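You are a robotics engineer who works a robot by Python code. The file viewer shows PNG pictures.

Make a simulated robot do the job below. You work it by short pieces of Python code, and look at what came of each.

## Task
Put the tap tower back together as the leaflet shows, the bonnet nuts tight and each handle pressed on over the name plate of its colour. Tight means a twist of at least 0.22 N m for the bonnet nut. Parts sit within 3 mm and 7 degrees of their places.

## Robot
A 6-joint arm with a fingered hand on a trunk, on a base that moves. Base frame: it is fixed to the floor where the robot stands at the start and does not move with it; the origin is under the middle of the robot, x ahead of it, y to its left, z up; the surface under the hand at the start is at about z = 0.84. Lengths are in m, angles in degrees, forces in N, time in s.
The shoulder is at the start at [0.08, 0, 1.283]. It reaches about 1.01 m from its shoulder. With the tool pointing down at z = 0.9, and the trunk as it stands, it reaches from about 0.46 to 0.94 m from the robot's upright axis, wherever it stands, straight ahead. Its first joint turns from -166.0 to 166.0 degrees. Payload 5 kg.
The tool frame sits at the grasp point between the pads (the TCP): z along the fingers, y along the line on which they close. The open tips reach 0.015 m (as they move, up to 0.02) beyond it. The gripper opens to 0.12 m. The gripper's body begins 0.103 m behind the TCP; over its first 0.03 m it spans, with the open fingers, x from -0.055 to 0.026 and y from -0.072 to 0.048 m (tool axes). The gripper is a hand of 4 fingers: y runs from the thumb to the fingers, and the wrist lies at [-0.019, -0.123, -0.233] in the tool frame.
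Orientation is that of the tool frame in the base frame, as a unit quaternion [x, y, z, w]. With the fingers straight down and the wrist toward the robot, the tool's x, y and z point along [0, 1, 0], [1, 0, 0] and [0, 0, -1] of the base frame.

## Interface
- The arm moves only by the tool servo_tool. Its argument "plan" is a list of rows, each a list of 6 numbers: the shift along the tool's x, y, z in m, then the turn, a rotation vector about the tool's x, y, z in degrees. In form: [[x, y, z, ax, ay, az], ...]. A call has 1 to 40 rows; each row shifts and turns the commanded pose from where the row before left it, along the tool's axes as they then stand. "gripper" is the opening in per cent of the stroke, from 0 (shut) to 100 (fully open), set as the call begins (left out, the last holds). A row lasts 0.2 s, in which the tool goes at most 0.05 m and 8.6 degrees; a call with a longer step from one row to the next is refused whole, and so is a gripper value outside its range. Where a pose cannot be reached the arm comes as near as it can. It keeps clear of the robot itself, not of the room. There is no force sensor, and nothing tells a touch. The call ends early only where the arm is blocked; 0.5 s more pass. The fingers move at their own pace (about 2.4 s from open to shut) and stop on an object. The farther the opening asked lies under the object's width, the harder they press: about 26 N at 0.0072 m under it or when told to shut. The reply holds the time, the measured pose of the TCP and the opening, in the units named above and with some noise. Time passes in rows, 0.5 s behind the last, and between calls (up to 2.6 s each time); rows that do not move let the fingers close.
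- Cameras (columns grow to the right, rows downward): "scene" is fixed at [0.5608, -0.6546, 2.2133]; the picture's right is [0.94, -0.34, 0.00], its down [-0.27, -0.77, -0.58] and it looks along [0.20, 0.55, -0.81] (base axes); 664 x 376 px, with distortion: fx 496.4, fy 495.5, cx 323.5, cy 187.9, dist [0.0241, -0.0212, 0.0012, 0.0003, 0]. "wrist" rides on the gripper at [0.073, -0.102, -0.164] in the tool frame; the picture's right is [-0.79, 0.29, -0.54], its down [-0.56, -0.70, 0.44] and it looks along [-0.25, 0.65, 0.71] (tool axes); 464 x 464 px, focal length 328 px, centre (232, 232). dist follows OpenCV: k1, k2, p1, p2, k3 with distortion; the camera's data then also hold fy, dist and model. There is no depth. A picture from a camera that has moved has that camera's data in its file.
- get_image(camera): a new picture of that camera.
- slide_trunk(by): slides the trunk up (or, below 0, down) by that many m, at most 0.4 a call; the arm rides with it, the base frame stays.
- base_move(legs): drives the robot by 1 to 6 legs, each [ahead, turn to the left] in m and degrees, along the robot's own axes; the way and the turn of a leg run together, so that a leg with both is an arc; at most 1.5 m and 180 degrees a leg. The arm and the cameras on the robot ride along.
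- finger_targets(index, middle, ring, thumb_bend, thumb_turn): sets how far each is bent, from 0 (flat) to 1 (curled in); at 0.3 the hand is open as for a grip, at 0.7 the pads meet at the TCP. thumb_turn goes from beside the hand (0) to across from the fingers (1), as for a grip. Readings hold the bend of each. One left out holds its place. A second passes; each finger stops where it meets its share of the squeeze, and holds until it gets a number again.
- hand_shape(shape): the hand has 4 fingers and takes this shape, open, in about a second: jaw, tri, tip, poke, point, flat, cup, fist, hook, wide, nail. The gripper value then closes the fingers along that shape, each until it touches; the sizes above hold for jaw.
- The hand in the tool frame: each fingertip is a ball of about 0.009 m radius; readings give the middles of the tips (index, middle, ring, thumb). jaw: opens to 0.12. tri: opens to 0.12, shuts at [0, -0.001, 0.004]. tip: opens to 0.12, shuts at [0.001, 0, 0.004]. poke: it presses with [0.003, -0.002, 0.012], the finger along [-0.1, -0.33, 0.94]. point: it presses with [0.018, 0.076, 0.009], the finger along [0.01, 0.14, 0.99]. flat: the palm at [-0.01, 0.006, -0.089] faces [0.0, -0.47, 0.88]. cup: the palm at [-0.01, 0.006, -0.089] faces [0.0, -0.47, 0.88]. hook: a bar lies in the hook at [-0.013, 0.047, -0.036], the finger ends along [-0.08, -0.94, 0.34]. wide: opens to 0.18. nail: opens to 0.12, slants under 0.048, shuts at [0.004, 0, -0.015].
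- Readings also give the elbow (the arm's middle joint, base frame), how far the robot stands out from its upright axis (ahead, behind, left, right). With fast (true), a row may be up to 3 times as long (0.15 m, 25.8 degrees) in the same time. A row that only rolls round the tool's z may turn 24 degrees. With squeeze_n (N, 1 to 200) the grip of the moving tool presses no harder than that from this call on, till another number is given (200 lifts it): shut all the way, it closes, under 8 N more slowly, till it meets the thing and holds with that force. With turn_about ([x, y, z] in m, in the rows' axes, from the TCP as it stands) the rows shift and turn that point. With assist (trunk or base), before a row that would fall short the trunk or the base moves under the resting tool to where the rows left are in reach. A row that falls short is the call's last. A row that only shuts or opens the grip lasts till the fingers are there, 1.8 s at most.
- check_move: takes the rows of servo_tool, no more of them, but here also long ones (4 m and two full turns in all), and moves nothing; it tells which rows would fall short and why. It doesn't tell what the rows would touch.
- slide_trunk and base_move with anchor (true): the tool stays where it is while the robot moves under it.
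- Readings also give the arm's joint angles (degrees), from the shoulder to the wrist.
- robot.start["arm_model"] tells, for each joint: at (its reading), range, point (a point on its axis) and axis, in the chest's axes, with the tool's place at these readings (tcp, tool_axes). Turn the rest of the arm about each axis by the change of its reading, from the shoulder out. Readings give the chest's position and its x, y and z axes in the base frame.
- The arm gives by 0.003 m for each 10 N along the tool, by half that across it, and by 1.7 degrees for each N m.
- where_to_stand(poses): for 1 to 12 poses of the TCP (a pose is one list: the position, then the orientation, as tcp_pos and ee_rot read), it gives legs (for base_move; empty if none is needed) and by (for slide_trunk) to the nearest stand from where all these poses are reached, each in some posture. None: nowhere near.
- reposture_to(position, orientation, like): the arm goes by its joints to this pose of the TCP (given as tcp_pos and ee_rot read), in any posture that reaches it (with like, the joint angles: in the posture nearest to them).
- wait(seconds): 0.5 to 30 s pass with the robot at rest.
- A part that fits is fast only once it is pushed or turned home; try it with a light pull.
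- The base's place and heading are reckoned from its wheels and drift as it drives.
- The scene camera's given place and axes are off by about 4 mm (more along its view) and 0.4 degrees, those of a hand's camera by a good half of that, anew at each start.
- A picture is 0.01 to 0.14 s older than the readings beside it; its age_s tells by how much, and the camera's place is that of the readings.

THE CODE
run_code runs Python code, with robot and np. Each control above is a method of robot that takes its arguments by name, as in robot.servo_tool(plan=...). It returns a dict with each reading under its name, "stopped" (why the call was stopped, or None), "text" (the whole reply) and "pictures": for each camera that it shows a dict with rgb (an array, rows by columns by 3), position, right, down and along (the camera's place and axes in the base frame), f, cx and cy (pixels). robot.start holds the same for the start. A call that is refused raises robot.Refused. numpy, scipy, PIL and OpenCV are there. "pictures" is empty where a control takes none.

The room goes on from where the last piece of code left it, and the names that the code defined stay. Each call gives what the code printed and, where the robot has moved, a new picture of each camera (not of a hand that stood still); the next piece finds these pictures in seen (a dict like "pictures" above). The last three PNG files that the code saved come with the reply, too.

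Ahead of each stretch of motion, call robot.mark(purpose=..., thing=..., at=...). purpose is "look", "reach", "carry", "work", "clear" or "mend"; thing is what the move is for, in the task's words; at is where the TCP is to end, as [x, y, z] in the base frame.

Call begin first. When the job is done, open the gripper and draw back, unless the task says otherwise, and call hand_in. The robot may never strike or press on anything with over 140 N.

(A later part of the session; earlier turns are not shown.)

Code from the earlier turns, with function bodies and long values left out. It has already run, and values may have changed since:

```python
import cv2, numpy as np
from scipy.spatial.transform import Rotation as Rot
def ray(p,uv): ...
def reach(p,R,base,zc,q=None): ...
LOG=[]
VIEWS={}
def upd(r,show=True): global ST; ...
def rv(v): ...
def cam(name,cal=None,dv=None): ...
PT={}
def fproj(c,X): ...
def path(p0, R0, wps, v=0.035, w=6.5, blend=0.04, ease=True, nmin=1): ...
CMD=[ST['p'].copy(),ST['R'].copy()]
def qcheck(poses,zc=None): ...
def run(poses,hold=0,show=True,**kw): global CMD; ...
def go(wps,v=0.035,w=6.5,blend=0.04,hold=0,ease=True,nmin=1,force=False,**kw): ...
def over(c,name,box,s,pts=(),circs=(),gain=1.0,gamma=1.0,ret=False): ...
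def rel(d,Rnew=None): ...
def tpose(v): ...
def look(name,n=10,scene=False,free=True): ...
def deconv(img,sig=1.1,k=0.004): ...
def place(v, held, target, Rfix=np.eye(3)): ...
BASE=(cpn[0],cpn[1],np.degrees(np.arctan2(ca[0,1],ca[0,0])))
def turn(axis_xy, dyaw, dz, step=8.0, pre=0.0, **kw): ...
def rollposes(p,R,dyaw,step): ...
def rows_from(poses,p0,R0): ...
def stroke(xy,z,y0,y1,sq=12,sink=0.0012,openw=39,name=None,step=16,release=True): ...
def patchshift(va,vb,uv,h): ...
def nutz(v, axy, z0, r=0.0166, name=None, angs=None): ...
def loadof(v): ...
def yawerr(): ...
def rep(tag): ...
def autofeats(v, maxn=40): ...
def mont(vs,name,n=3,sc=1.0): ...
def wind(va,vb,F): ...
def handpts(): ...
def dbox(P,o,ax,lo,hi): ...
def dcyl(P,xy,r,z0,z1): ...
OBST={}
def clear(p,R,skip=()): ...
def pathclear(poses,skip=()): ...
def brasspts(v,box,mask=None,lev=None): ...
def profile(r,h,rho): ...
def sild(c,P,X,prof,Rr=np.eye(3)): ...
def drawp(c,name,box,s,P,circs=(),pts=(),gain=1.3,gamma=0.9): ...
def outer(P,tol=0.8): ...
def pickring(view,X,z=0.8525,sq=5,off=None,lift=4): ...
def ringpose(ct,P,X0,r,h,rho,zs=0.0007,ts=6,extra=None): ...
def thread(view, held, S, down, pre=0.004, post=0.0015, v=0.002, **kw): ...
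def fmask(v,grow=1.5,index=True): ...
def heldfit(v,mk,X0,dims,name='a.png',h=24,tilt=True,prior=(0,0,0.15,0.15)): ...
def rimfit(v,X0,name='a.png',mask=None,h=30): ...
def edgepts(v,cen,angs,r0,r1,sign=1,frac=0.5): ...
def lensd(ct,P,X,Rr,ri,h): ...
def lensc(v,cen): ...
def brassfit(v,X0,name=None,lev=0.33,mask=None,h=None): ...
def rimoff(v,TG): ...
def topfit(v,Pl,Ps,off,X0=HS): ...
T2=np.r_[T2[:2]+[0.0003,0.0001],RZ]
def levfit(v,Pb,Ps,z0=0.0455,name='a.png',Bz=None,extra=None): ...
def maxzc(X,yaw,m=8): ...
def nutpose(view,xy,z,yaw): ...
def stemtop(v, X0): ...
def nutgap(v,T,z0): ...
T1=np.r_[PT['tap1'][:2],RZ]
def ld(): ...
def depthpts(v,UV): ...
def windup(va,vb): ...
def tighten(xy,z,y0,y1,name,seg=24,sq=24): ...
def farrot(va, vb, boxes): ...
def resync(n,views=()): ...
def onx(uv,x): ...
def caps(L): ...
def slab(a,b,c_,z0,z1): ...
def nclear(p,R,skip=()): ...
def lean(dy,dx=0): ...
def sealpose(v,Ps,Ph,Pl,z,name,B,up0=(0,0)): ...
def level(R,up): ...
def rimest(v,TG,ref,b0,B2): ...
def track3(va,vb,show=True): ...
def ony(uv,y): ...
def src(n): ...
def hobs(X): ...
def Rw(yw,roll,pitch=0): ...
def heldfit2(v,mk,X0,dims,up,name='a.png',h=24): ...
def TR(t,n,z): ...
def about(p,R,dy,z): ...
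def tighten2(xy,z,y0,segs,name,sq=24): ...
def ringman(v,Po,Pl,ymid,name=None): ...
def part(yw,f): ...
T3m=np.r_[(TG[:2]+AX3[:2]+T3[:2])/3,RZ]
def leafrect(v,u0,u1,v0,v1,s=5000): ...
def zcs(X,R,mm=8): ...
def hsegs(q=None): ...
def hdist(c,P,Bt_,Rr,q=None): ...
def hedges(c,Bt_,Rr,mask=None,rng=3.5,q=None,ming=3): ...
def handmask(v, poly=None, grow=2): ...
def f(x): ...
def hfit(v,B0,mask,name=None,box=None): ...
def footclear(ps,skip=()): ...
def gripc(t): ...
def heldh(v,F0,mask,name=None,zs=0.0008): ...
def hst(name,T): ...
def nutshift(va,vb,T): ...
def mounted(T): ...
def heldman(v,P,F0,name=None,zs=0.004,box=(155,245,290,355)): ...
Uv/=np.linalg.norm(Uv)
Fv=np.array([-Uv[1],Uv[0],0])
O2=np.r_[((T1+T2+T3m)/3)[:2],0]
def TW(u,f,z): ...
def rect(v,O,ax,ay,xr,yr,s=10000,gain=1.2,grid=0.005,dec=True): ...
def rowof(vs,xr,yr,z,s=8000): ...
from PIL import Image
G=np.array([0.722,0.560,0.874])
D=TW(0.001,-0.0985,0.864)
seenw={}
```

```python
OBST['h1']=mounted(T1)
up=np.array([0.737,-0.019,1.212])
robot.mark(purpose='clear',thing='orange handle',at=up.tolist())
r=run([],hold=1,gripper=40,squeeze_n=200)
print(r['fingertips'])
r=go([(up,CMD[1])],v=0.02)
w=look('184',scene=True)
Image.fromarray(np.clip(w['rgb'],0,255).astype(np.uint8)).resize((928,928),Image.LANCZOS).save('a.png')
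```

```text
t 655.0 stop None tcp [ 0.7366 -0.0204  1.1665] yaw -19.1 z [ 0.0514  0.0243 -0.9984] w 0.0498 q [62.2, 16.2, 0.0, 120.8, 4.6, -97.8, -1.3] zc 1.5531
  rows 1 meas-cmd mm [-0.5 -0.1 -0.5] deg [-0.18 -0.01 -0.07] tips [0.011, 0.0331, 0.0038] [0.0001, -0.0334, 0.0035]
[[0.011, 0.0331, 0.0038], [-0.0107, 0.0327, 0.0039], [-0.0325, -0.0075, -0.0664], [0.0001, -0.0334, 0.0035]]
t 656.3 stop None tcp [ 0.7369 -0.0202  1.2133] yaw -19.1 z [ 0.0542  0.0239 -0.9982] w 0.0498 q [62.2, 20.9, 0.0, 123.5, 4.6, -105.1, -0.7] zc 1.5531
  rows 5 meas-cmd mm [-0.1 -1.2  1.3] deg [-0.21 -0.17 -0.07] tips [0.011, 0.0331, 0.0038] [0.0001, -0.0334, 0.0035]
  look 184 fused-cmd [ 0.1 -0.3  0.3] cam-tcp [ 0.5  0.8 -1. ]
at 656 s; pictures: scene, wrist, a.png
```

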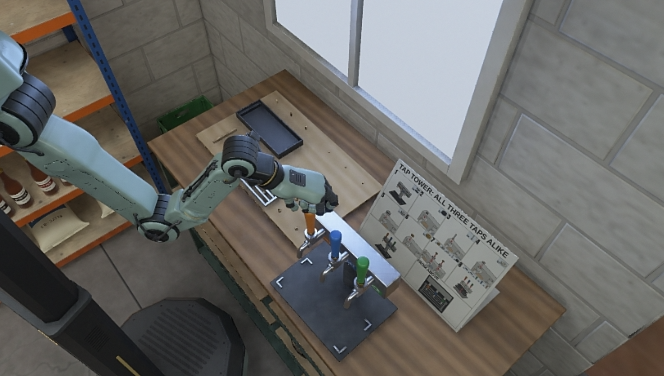

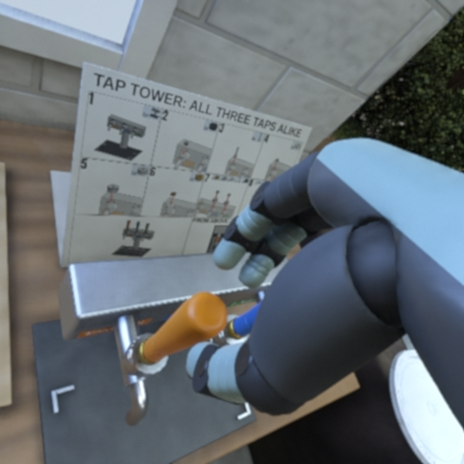

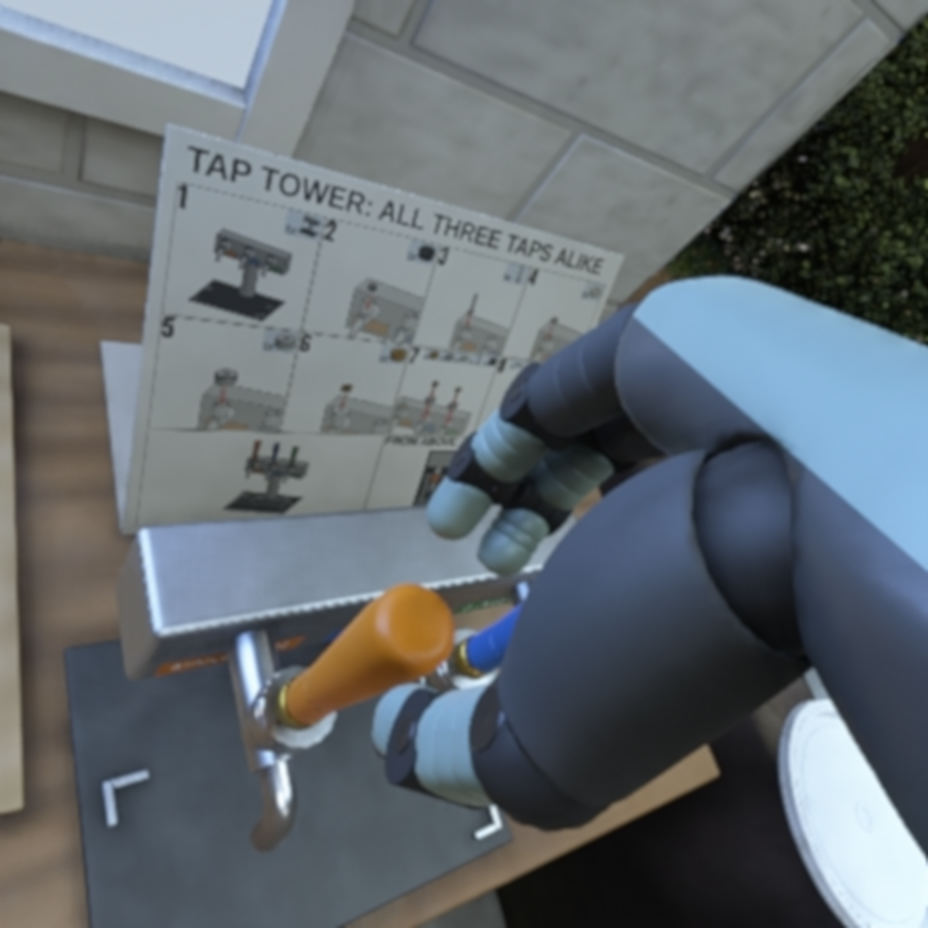

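```python
Rt=Rw(19.8,0,-15)
G=np.array([0.722,0.560,0.874])
pre=G-Rt[:,2]*0.0+np.array([-0.004,-0.001,0.075])
wps=[(np.array([0.722,0.06,1.214]),Rw(-12,0,-3)),(np.array([0.715,0.50,1.03]),Rw(17,0,-14)),(pre,Rt)]
poses=path(*CMD,wps,0.04,6.5,0.08)
print(len(poses),pathclear(poses[2:]),qcheck(poses)[0])
robot.mark(purpose='reach',thing='drip tray',at=pre.tolist())
r=go(wps,v=0.04,blend=0.08,gripper=22)
w=look('185',scene=True)
Image.fromarray(np.clip(w['rgb']*1.2,0,255).astype(np.uint8)).resize((928,928),Image.LANCZOS).save('a.png')
print(r['fingertips'])
```

```text
19 ('h1', np.float64(0.021)) [10  9  8 11 14 16 17 19 21 23 27 30 34 39 44 50 58 63 66]
t 660.5 stop None tcp [0.72   0.5602 0.9481] yaw 19.7 z [ 0.2486  0.0843 -0.9649] w 0.025 q [-5.4, 12.0, 0.0, 81.1, -27.1, -46.8, 34.9] zc 1.5531
  rows 19 meas-cmd mm [ 2.   1.2 -0.9] deg [-0.15 -0.29 -0.19] tips [0.0112, 0.0215, 0.0053] [0.0003, -0.024, 0.0041]
  look 185 fused-cmd [ 0.5  0.7 -0.2] cam-tcp [-1.2  0.9  0.4]
[[0.0112, 0.0215, 0.0053], [-0.011, 0.0223, 0.0053], [-0.0332, -0.0079, -0.0644], [0.0003, -0.024, 0.0041]]
at 660 s; pictures: scene, wrist, a.png
```

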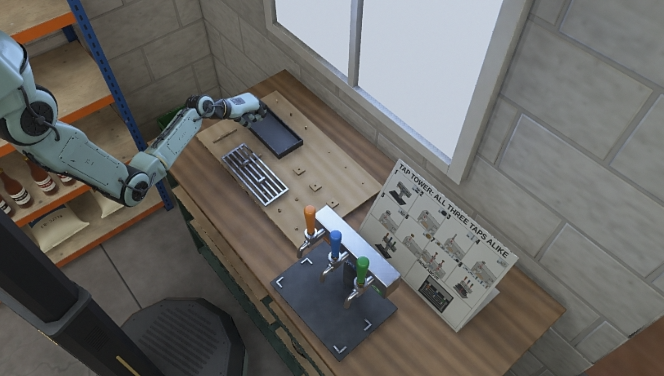

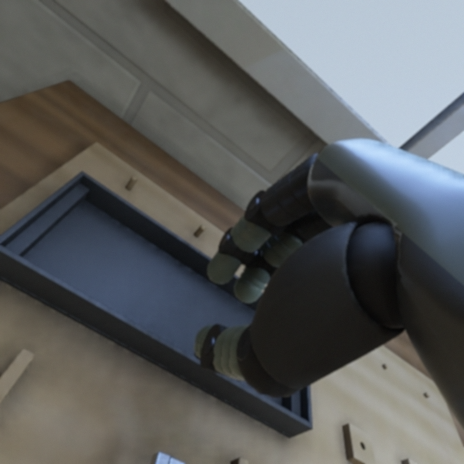

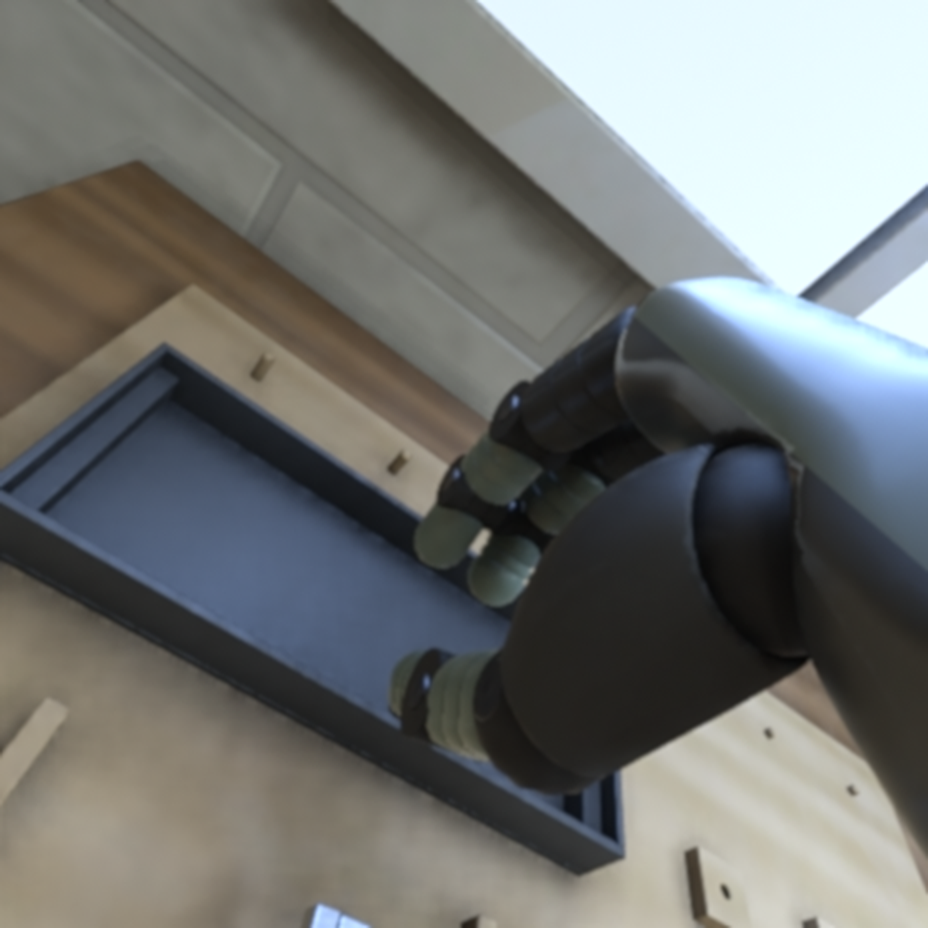

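```python
from scipy.ndimage import map_coordinates, gaussian_filter
from scipy.optimize import least_squares
def boxframe(x):
    # x: cx,cy,cz(bottom),rx,ry,yaw(deg) -> origin, axes (a along length to the right, b depth away, c up)
    Rz=Rot.from_euler('z',x[5],degrees=True).as_matrix()@np.array([[0,1,0],[-1,0,0],[0,0,1.]])
    return np.array(x[:3],float), Rz@rv([np.radians(x[3]),np.radians(x[4]),0])
def traysegs(L,W,H,t=0.003):
    a,b=L/2,W/2; S={}
    S['topF']=([-a,-b,H],[a,-b,H]); S['topB']=([-a,b,H],[a,b,H]); S['topL']=([-a,-b,H],[-a,b,H]); S['topR']=([a,-b,H],[a,b,H])
    S['botF']=([-a,-b,0],[a,-b,0]); S['botB']=([-a,b,0],[a,b,0]); S['botL']=([-a,-b,0],[-a,b,0]); S['botR']=([a,-b,0],[a,b,0])
    S['vFR']=([a,-b,0],[a,-b,H]); S['vFL']=([-a,-b,0],[-a,-b,H]); S['vBR']=([a,b,0],[a,b,H]); S['vBL']=([-a,b,0],[-a,b,H])
    a-=t;b-=t
    S['inF']=([-a,-b,H],[a,-b,H]); S['inB']=([-a,b,H],[a,b,H]); S['inL']=([-a,-b,H],[-a,b,H]); S['inR']=([a,-b,H],[a,b,H])
    return {k:(np.array(p,float),np.array(q,float)) for k,(p,q) in S.items()}
def wire(c,name,box,s,segs,O,A,gain=1.3,gamma=0.8,keys=None,P=(),ret=False):
    im=over(c,None,box,s,gain=gain,gamma=gamma,ret=True)
    for k,(p,q) in segs.items():
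        if keys and k not in keys: continue
        X=O+(p+np.linspace(0,1,max(4,int(np.linalg.norm(q-p)/0.004)))[:,None]*(q-p))@A.T
        for u,v_ in fproj(c,X):
            if abs(u)<3000 and abs(v_)<3000: cv2.circle(im,(int(round((u-box[0]+.5)*s-.5)),int(round((v_-box[1]+.5)*s-.5))),1,(255,0,0),-1)
    for u,v_ in P: cv2.circle(im,(int(round((u-box[0]+.5)*s-.5)),int(round((v_-box[1]+.5)*s-.5))),1,(0,255,0),-1)
    if name: Image.fromarray(im).save(name)
    if ret: return im
cen=np.mean([PT[k] for k in('trFL','trBL','trBR','trFR')],0)
XT=np.r_[cen[:2],0.856,0,0,19.8]; DT=[0.270,0.110,0.027,0.003]
O,A=boxframe(XT)
wire(cam('W185'),'a.png',(0,140,340,464),3,traysegs(*DT),O,A)
wire(cam('W127'),'b.png',(0,200,340,420),3,traysegs(*DT),O,A)
wire(cam('S184'),'c.png',(220,85,320,170),9,traysegs(*DT),O,A)
```

```text
at 660 s; pictures: a.png, b.png, c.png
```

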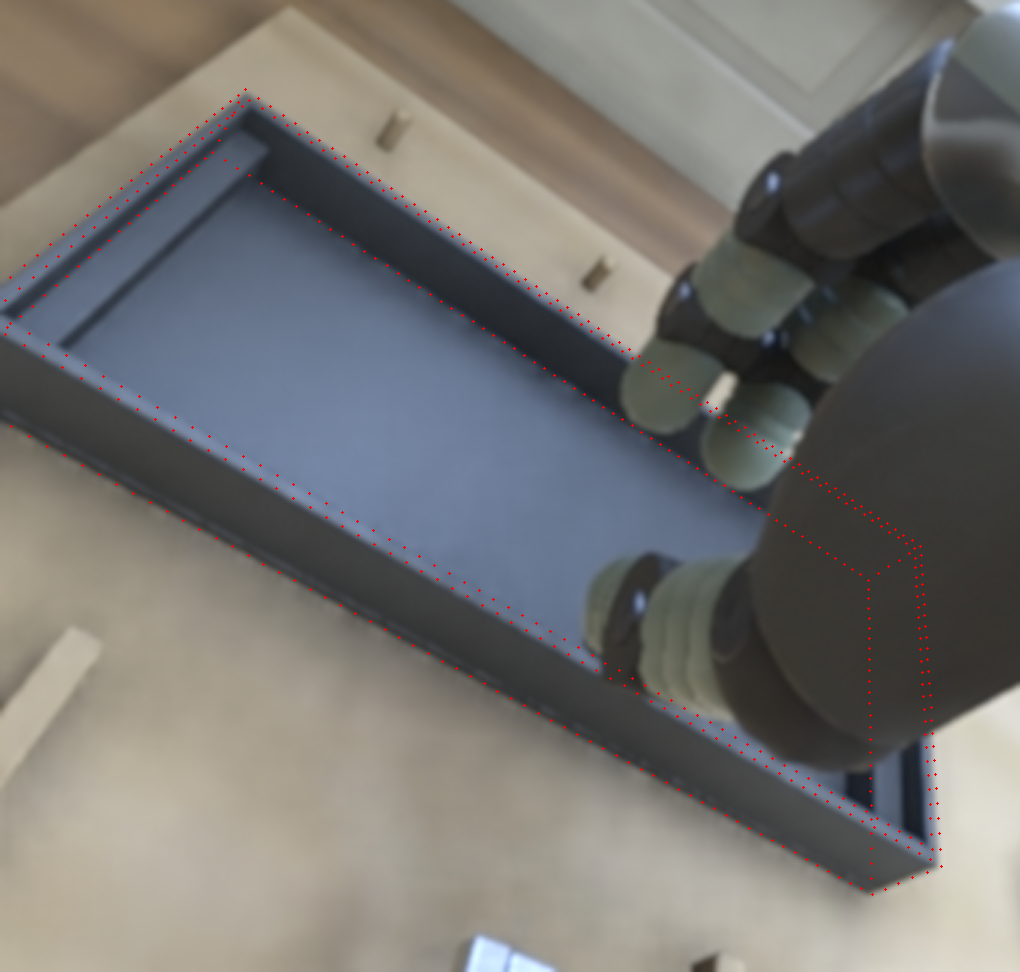

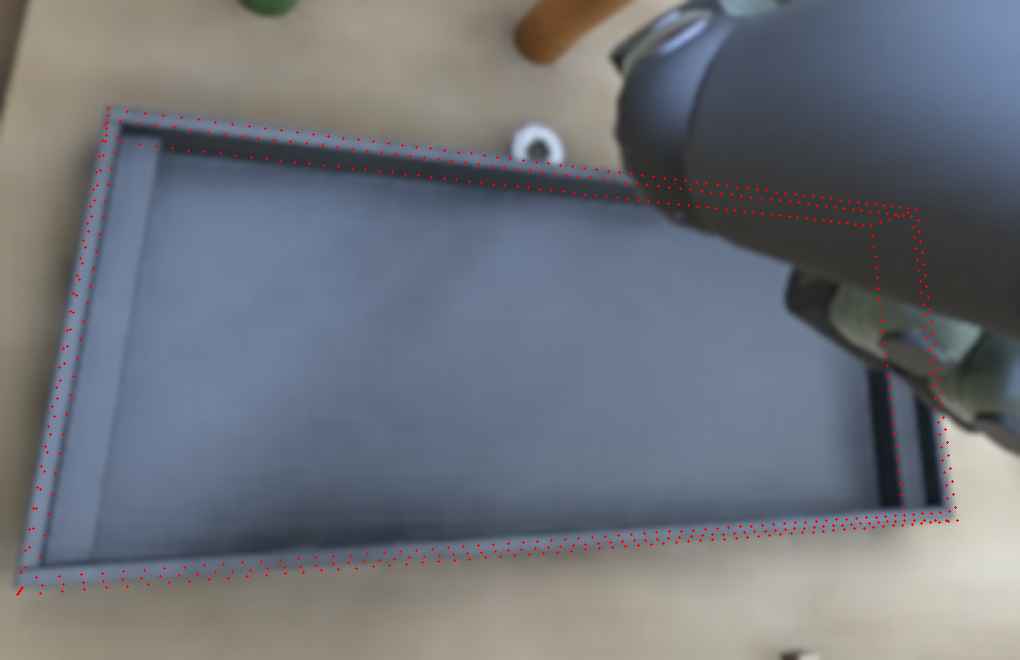

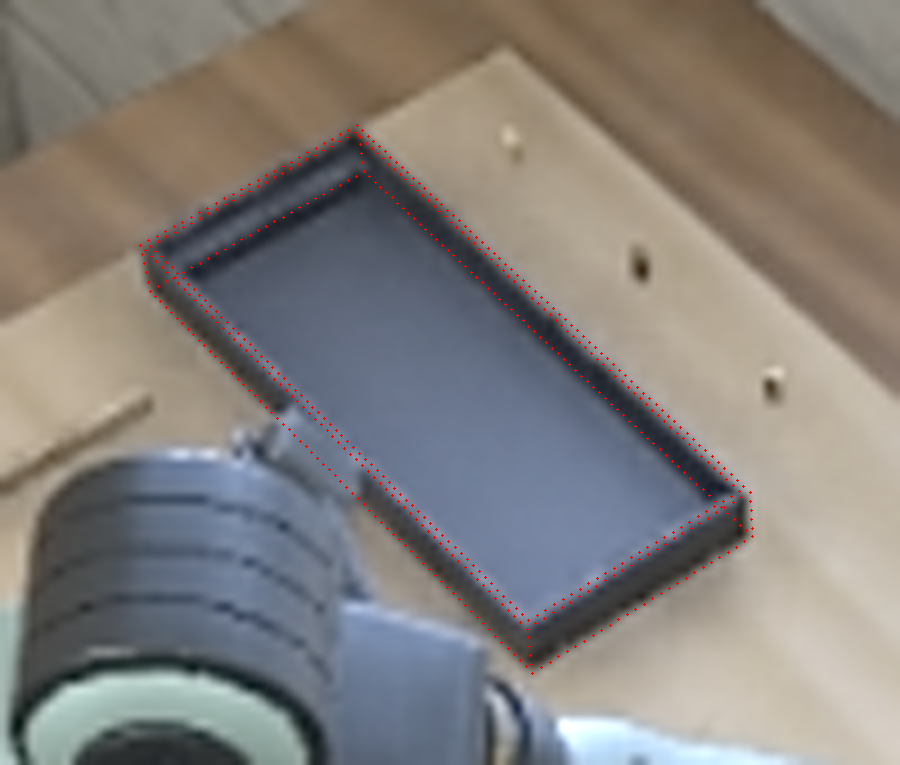

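```python
def edges(c,p,q,rng,pol,half=2.5,step=0.004,chan=None,minG=2.0):
    # edge points near the projected segment p-q (world); pol: +1 brighter on the normal's side, -1 darker, 0 any. normal = left of direction in picture
    g=c['rgb'].astype(float); g=g.mean(2) if chan is None else g@np.array(chan,float)
    L=np.linalg.norm(q-p); out=[]
    for a,b in rng:
        for s in np.linspace(a,b,max(2,int((b-a)*L/step))):
            u0=fproj(c,p+s*(q-p))[0]; d=fproj(c,p+(s+0.001)*(q-p))[0]-u0; d/=np.linalg.norm(d); n=np.array([d[1],-d[0]])
            if not(3<u0[0]<g.shape[1]-4 and 3<u0[1]<g.shape[0]-4): continue
            ts=np.arange(-half-1,half+1.01,0.1)
            pr=np.mean([map_coordinates(g,[u0[1]+ts*n[1]+k*d[1],u0[0]+ts*n[0]+k*d[0]],order=3,mode='nearest') for k in(-1.5,0,1.5)],0)
            gr=np.gradient(gaussian_filter(pr,4),ts); gr=np.abs(gr) if pol==0 else gr*pol
            i=np.argmax(gr[10:-10])+10
            if i in(10,len(ts)-11) or gr[i]<minG: continue
            out.append(u0+ts[i]*n)
    return np.array(out).reshape(-1,2)
def linres(c,p,q,U):
    if len(U)==0: return np.zeros(0)
    v=ray(c,U); n=np.cross(p-c['position'],q-c['position']); n/=np.linalg.norm(n); return (v@n)*c['f']
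SPEC={'W185':{'topL':([(0.15,0.95)],0),'topB':([(0.02,0.5)],0),'botF':([(0.1,0.98)],0),'topF':([(0.05,0.52),(0.72,0.98)],0),'topR':([(0.03,0.28)],0),'vFR':([(0.15,0.85)],0),'inB':([(0.02,0.48)],0),'inL':([(0.1,0.9)],0),'inR':([(0.05,0.25)],0)},
      'W127':{'topL':([(0.05,0.95)],0),'topB':([(0.02,0.4)],0),'topR':([(0.03,0.25)],0),'inB':([(0.05,0.55)],0),'inF':([(0.05,0.95)],0),'inR':([(0.05,0.25)],0)},
      'S184':{'topL':([(0.1,0.9)],0),'topB':([(0.05,0.95)],0),'botR':([(0.1,0.9)],0),'botF':([(0.05,0.3),(0.62,0.95)],0)}}
def trayobs(spec,X,Dm,camf=cam,half=2.0):
    O,A=boxframe(X); S=traysegs(*Dm); OB=[]
    for v,sp in spec.items():
        c=camf(v)
        for k,(rng,pol) in sp.items():
            p,q=[O+A@e for e in S[k]]; OB.append((v,k,edges(c,p,q,rng,pol,half=half if v[0]=='W' else 1.2)))
    return OB
for it in range(2):
    OB=trayobs(SPEC,XT,DT)
    C={v:cam(v) for v in SPEC}
    def res(z,show=False):
        X=np.r_[z[:3],0,0,z[3]]; Dm=z[4:8]; O,A=boxframe(X); S=traysegs(*Dm); out=[]
        for v,k,U in OB:
            sh={'W127':z[8:11],'S184':z[11:14]}.get(v,np.zeros(3)); p,q=[O+A@e+sh for e in S[k]]; e=linres(C[v],p,q,U)
            out.append(e/0.25/np.sqrt(max(1,len(e)/6)))
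            if show and len(e): print(v,k,len(e),e.mean().round(2),e.std().round(2))
        return np.concatenate(out+[z[8:11]/0.001,z[11:14]/0.001,[(z[2]-0.856)/0.001]])
    z=least_squares(res,np.r_[XT[:3],XT[5],DT,np.zeros(6)],loss='soft_l1',x_scale=np.r_[[1e-3]*3,1,[1e-3]*10]).x
    XT=np.r_[z[:3],0,0,z[3]]; DT=list(z[4:8])
res(z,True); print(XT.round(4),np.round(DT,4),(1000*z[8:]).round(1))
O,A=boxframe(XT)
wire(cam('W185'),'a.png',(0,140,340,464),3,traysegs(*DT),O,A,P=np.vstack([U for v,k,U in OB if v=='W185']))
```

```text
W185 topL 21 0.08 0.23
W185 topB 14 -0.29 0.22
W185 botF 58 0.02 0.12
W185 topF 48 0.36 0.1
W185 topR 6 -0.07 0.11
W185 vFR 4 -0.06 0.06
W185 inB 28 -0.32 0.1
W185 inL 20 0.04 0.04
W185 inR 5 -0.09 0.12
W127 topL 24 -0.11 0.17
W127 topB 15 1.91 0.04
W127 topR 3 0.11 0.07
W127 inB 3 -1.88 0.21
W127 inF 31 -0.34 0.08
W127 inR 4 0.34 0.0
S184 topL 21 0.1 0.16
S184 topB 60 0.08 0.16
S184 botR 21 -0.04 0.04
S184 botF 38 -0.09 0.06
[ 0.7712  0.5779  0.8569  0.      0.     19.7201] [0.2678 0.1083 0.0269 0.0041] [ 0.5  0.9  0.3  0.8 -0.6 -1.5]
at 660 s; pictures: a.png
```

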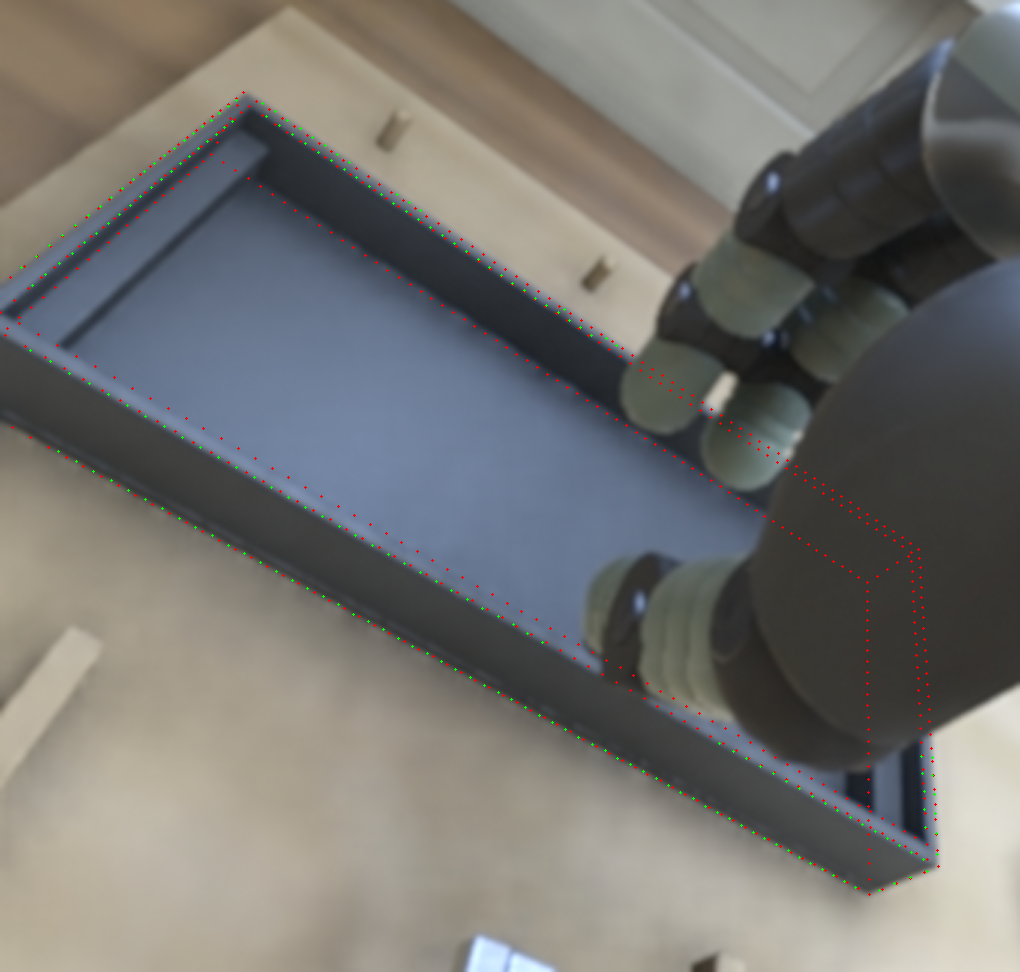

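```python
O,A=boxframe(XT); L_,W_,H_,t_=DT
c=cam('W185')
a1=rect('W185',O+A[:,1]*(W_/2-t_),A[:,0],A[:,2],(-0.14,-0.04),(-0.005,0.035),s=9000,gain=2.0,dec=True)
a2=rect('W185',O+A[:,1]*(-W_/2),A[:,0],A[:,2],(-0.05,0.05),(-0.005,0.035),s=9000,gain=2.0,dec=True)
a3=rect('W185',O+A[:,0]*(L_/2-t_),A[:,1],A[:,2],(-0.07,0.03),(-0.005,0.035),s=9000,gain=2.0,dec=True)
wv=min(a.shape[1] for a in(a1,a2,a3))
Image.fromarray(np.vstack([a[:,:wv] for a in (a1,a2,a3)])).save('a.png')
```

```text
at 660 s; pictures: a.png
```

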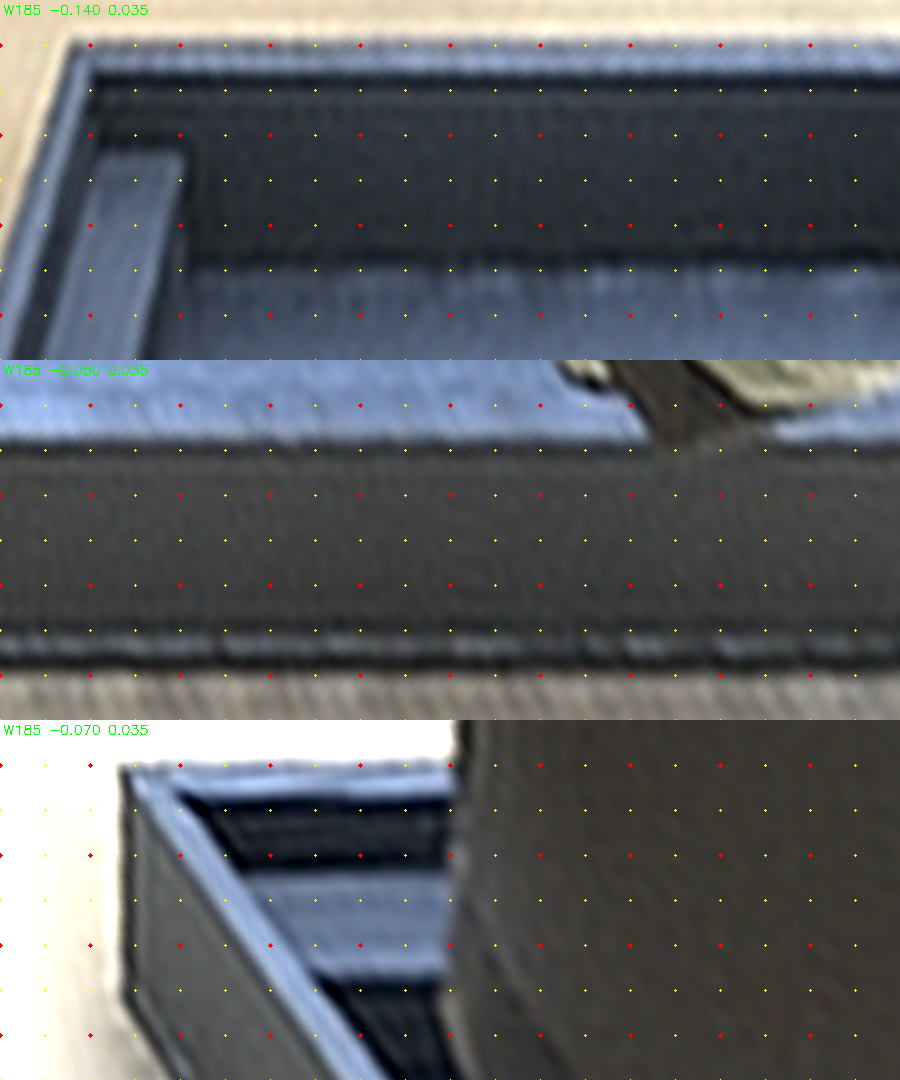

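```python
O,A=boxframe(XT)
Xw=O-A[:,1]*(W_/2-t_/2); Xw[2]=0.8712
Rn=Rw(19.72,0,-15); Rfix=Rn@tpose('W185')[1].T
tp,tR=place('W185',np.array([0,-0.001,0.004]),Xw,Rfix)
print(tp,np.degrees(Rot.from_matrix(Rfix).as_rotvec()))
robot.mark(purpose='reach',thing='drip tray',at=tp.tolist())
r=go([(tp+[0,0,0.035],tR),(tp,tR)],v=0.016,blend=0.01,gripper=13)
w=look('186',free=False)
print(r['fingertips'])
c=cam('W186'); wire(c,'a.png',(0,100,464,464),2,traysegs(*DT),O,A)
```

```text
[0.7216 0.5596 0.8756] [0.1115 0.3171 0.0848]
t 662.2 stop None tcp [0.7216 0.5595 0.8776] yaw 19.5 z [ 0.2417  0.0914 -0.966 ] w 0.0144 q [-4.9, 14.1, 0.0, 65.9, -33.5, -35.4, 44.0] zc 1.5531
  rows 7 meas-cmd mm [-0.  -0.1  2. ] deg [ 0.17 -0.14 -0.29] tips [0.0117, 0.0163, 0.0054] [-0.0001, -0.018, 0.0034]
  look 186 fused-cmd [-0.   0.4  1.8] cam-tcp [-0.   1.  -0.5]
[[0.0117, 0.0163, 0.0054], [-0.0099, 0.0164, 0.0054], [-0.0336, -0.0085, -0.0667], [-0.0001, -0.018, 0.0034]]
at 662 s; pictures: scene, wrist, a.png
```

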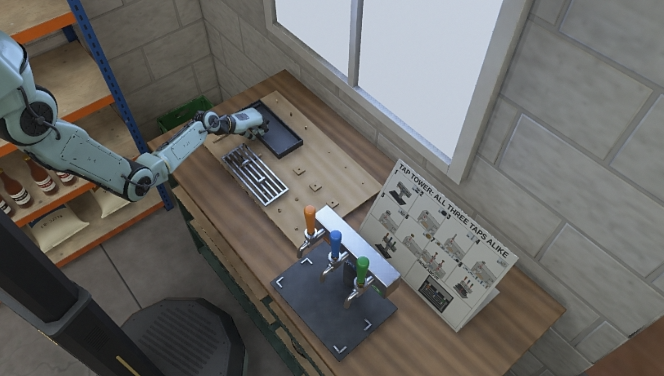

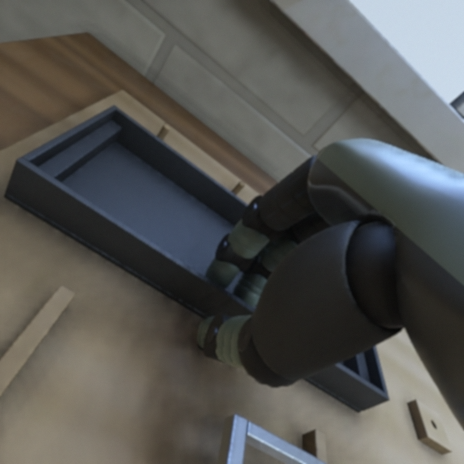

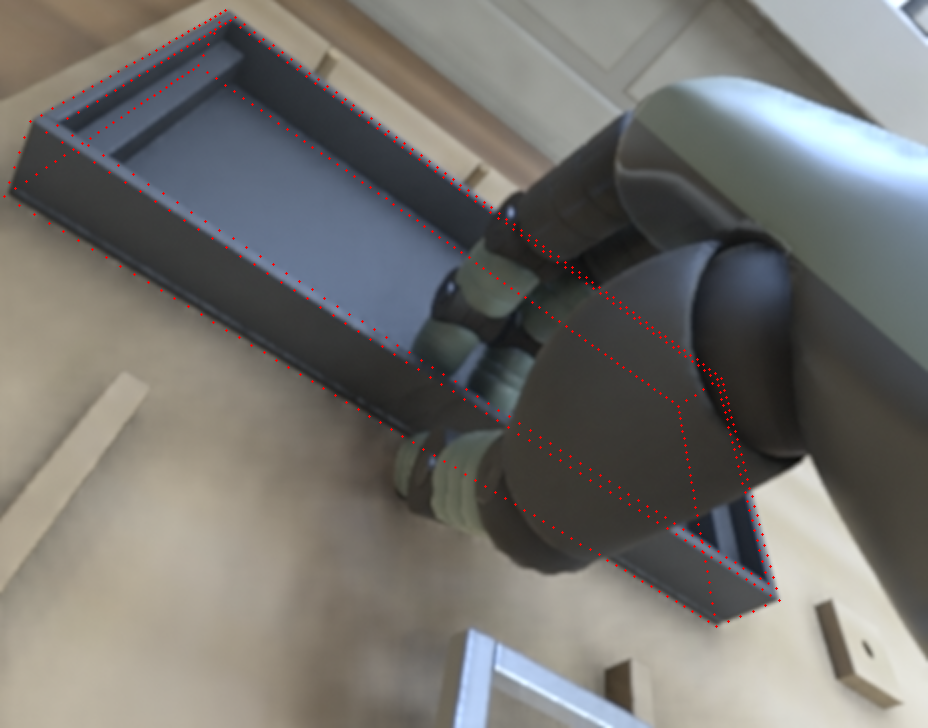

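```python
SPH={'topL':([(0.1,0.92)],0),'topB':([(0.02,0.36)],0),'botF':([(0.02,0.42),(0.76,0.97)],0),'topF':([(0.03,0.40),(0.80,0.97)],0),'topR':([(0.04,0.36)],0),'vFR':([(0.15,0.85)],0),'vFL':([(0.15,0.85)],0),'inB':([(0.02,0.36)],0),'inL':([(0.1,0.9)],0),'inR':([(0.05,0.33)],0)}
def fitwire(c,segs,spec,O,A,half=(4,2.5,1.5),show=False,prior=None):
    for h in half:
        OB=[(k,edges(c,O+A@segs[k][0],O+A@segs[k][1],rng,pol,half=h)) for k,(rng,pol) in spec.items()]
        def res(z,show=False):
            On=O+z[:3]; An=rv(z[3:])@A; out=[]
            for k,U in OB:
                e=linres(c,On+An@segs[k][0],On+An@segs[k][1],U); out.append(e/0.3/np.sqrt(max(1,len(e)/6)))
                if show and len(e): print('  ',k,len(e),e.mean().round(2),e.std().round(2))
            return np.concatenate(out+[z/(prior if prior is not None else np.r_[[0.02]*3,[0.2]*3])])
        z=least_squares(res,np.zeros(6),loss='soft_l1',x_scale=np.r_[[1e-3]*3,[0.01]*3]).x
        if show and h==half[-1]: res(z,True)
        O=O+z[:3]; A=rv(z[3:])@A
    return O,A,np.vstack([U for k,U in OB])
def trayin(v,O,A,spec=None,half=(4,2.5,1.5),show=False):
    c=cam(v); O2_,A2,P=fitwire(c,traysegs(*DT),spec or SPH,O,A,half,show); p,R=tpose(v)
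    wire(c,'a.png',(0,60,464,464),2,traysegs(*DT),O2_,A2,P=P)
    print(v,'tray O',O2_.round(4),'yaw %.2f'%np.degrees(np.arctan2(A2[1,1],A2[0,1])),'right end up %.2f back up %.2f'%(np.degrees(np.arcsin(A2[2,0])),np.degrees(np.arcsin(A2[2,1]))))
    tips=np.array(VIEWS[v]['r']['fingertips'] if 'fingertips' in VIEWS[v]['r'] else ST['fingertips'])
    print(' tips in tray frame (mm; y from front wall middle)',(1000*((p+tips[[0,1,3]]@R.T-O2_)@A2+[0,DT[1]/2-DT[3]/2,0])).round(1).tolist())
    return O2_,A2,R.T@(O2_-p),R.T@A2
Oa,Aa,hO,hA=trayin('W186',O,A,show=True)
print(VIEWS['W186']['r'].get('tcp_pos'))
```

```text
topL 22 0.02 0.12
   topB 17 0.05 0.15
   botF 38 0.0 0.2
   topF 34 0.11 0.06
   topR 8 0.05 0.04
   vFR 4 -0.05 0.07
   vFL 4 0.37 0.06
   inB 21 0.01 0.07
   inL 20 -0.21 0.05
   inR 7 0.02 0.06
W186 tray O [0.7718 0.5782 0.8571] yaw 19.42 right end up 0.10 back up 0.27
 tips in tray frame (mm; y from front wall middle) [[-11.2, 15.9, 19.5], [10.4, 16.1, 19.4], [0.6, -17.7, 12.6]]
None
at 662 s; pictures: a.png
```

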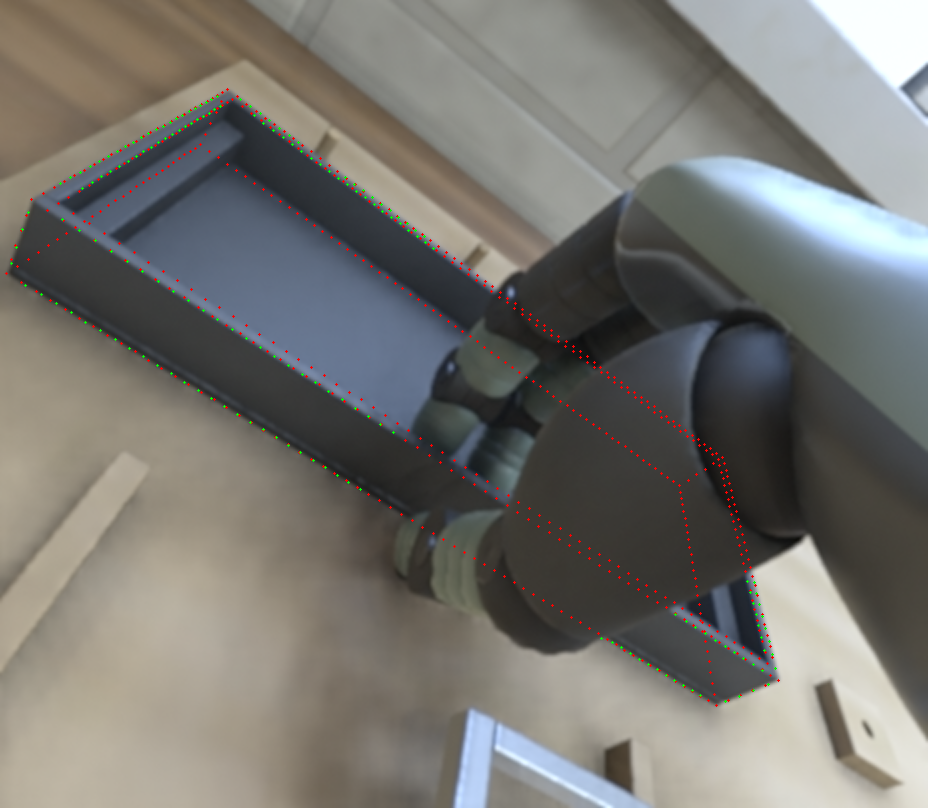

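```python
r=run([],hold=1,gripper=0,squeeze_n=30)
print(r['fingertips'])
w=look('187',free=False)
Ob,Ab,hO,hA=trayin('W187',Oa,Aa)
```

```text
t 663.3 stop None tcp [0.7221 0.5594 0.8767] yaw 19.5 z [ 0.2407  0.0898 -0.9664] w 0.0 q [-4.9, 14.1, 0.0, 65.9, -33.5, -35.4, 44.0] zc 1.5531
  rows 1 meas-cmd mm [ 0.5 -0.2  1.1] deg [ 0.08 -0.08 -0.29] tips [0.0108, 0.0103, 0.0053] [0.0002, -0.0086, 0.0028]
[[0.0108, 0.0103, 0.0053], [-0.0108, 0.0099, 0.005], [-0.0332, -0.0078, -0.0679], [0.0002, -0.0086, 0.0028]]
  look 187 fused-cmd [0.  0.2 1. ] cam-tcp [-0.9  0.7 -0.2]
W187 tray O [0.7719 0.5782 0.8569] yaw 19.39 right end up 0.11 back up 0.24
 tips in tray frame (mm; y from front wall middle) [[-10.1, 9.9, 17.4], [11.5, 9.6, 17.5], [0.5, -8.9, 15.0]]
at 663 s; pictures: scene, wrist, a.png
```

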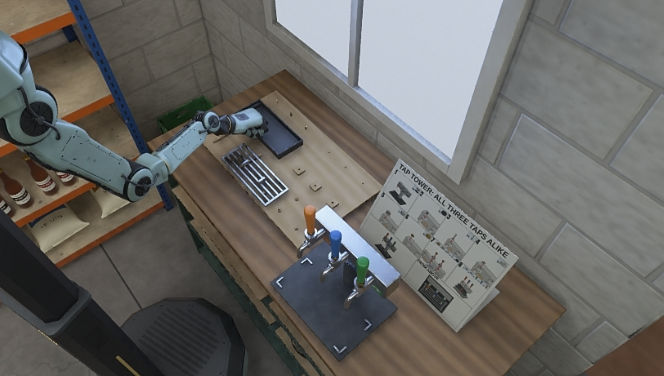

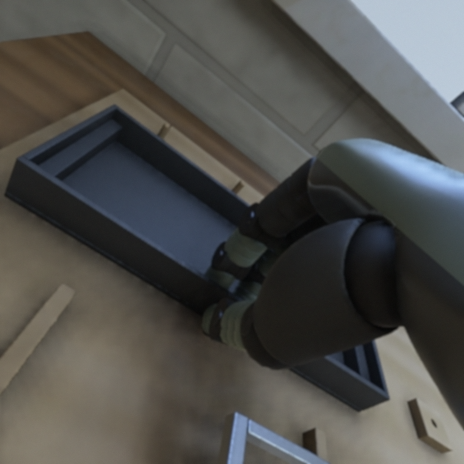

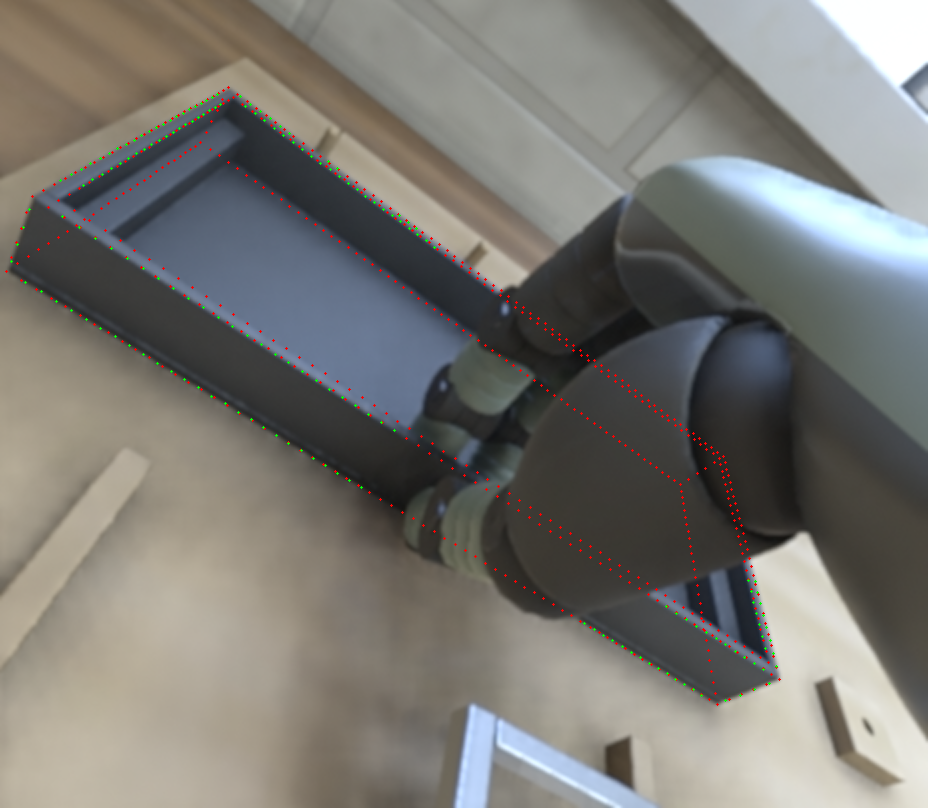

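```python
dest=TW(0.001,-0.0975,0.866)
robot.mark(purpose='carry',thing='drip tray',at=dest.tolist())
r=go([rel([0,0,0.028])],v=0.007,hold=1)
print(r['fingertips'])
w=look('188',free=False)
p,R=tpose('W188')
Image.fromarray(np.clip(w['rgb']*1.3,0,255).astype(np.uint8)).resize((928,928),Image.LANCZOS).save('b.png')
Oc,Ac,hO2,hA2=trayin('W188',p+R@hO,R@hA,half=(7,4,2.5,1.5),show=True)
```

```text
t 665.2 stop None tcp [0.7231 0.56   0.9032] yaw 19.7 z [ 0.2378  0.0897 -0.9672] w 0.0 q [-4.8, 13.2, 0.0, 72.0, -29.6, -40.0, 39.2] zc 1.5531
  rows 8 meas-cmd mm [ 1.5  0.4 -0.4] deg [ 0.03  0.08 -0.13] tips [0.0083, 0.0113, 0.0044] [-0.0001, -0.0071, 0.003]
[[0.0083, 0.0113, 0.0044], [-0.01, 0.0101, 0.0046], [-0.0336, -0.0043, -0.078], [-0.0001, -0.0071, 0.003]]
  look 188 fused-cmd [1.3 0.5 0.3] cam-tcp [-0.3  0.2  1.4]
   topL 17 0.19 0.41
   topB 21 1.1 0.45
   botF 33 0.0 0.28
   topF 27 0.07 0.1
   topR 8 0.05 0.05
   vFR 4 -0.02 0.05
   vFL 4 0.27 0.14
   inB 20 -0.59 0.18
   inL 20 -0.41 0.12
W188 tray O [0.7723 0.5759 0.8798] yaw 17.93 right end up -0.93 back up -5.87
 tips in tray frame (mm; y from front wall middle) [[-9.1, 10.0, 18.4], [9.2, 9.5, 18.0], [-0.1, -7.5, 13.3]]
at 665 s; pictures: scene, wrist, b.png, a.png
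```

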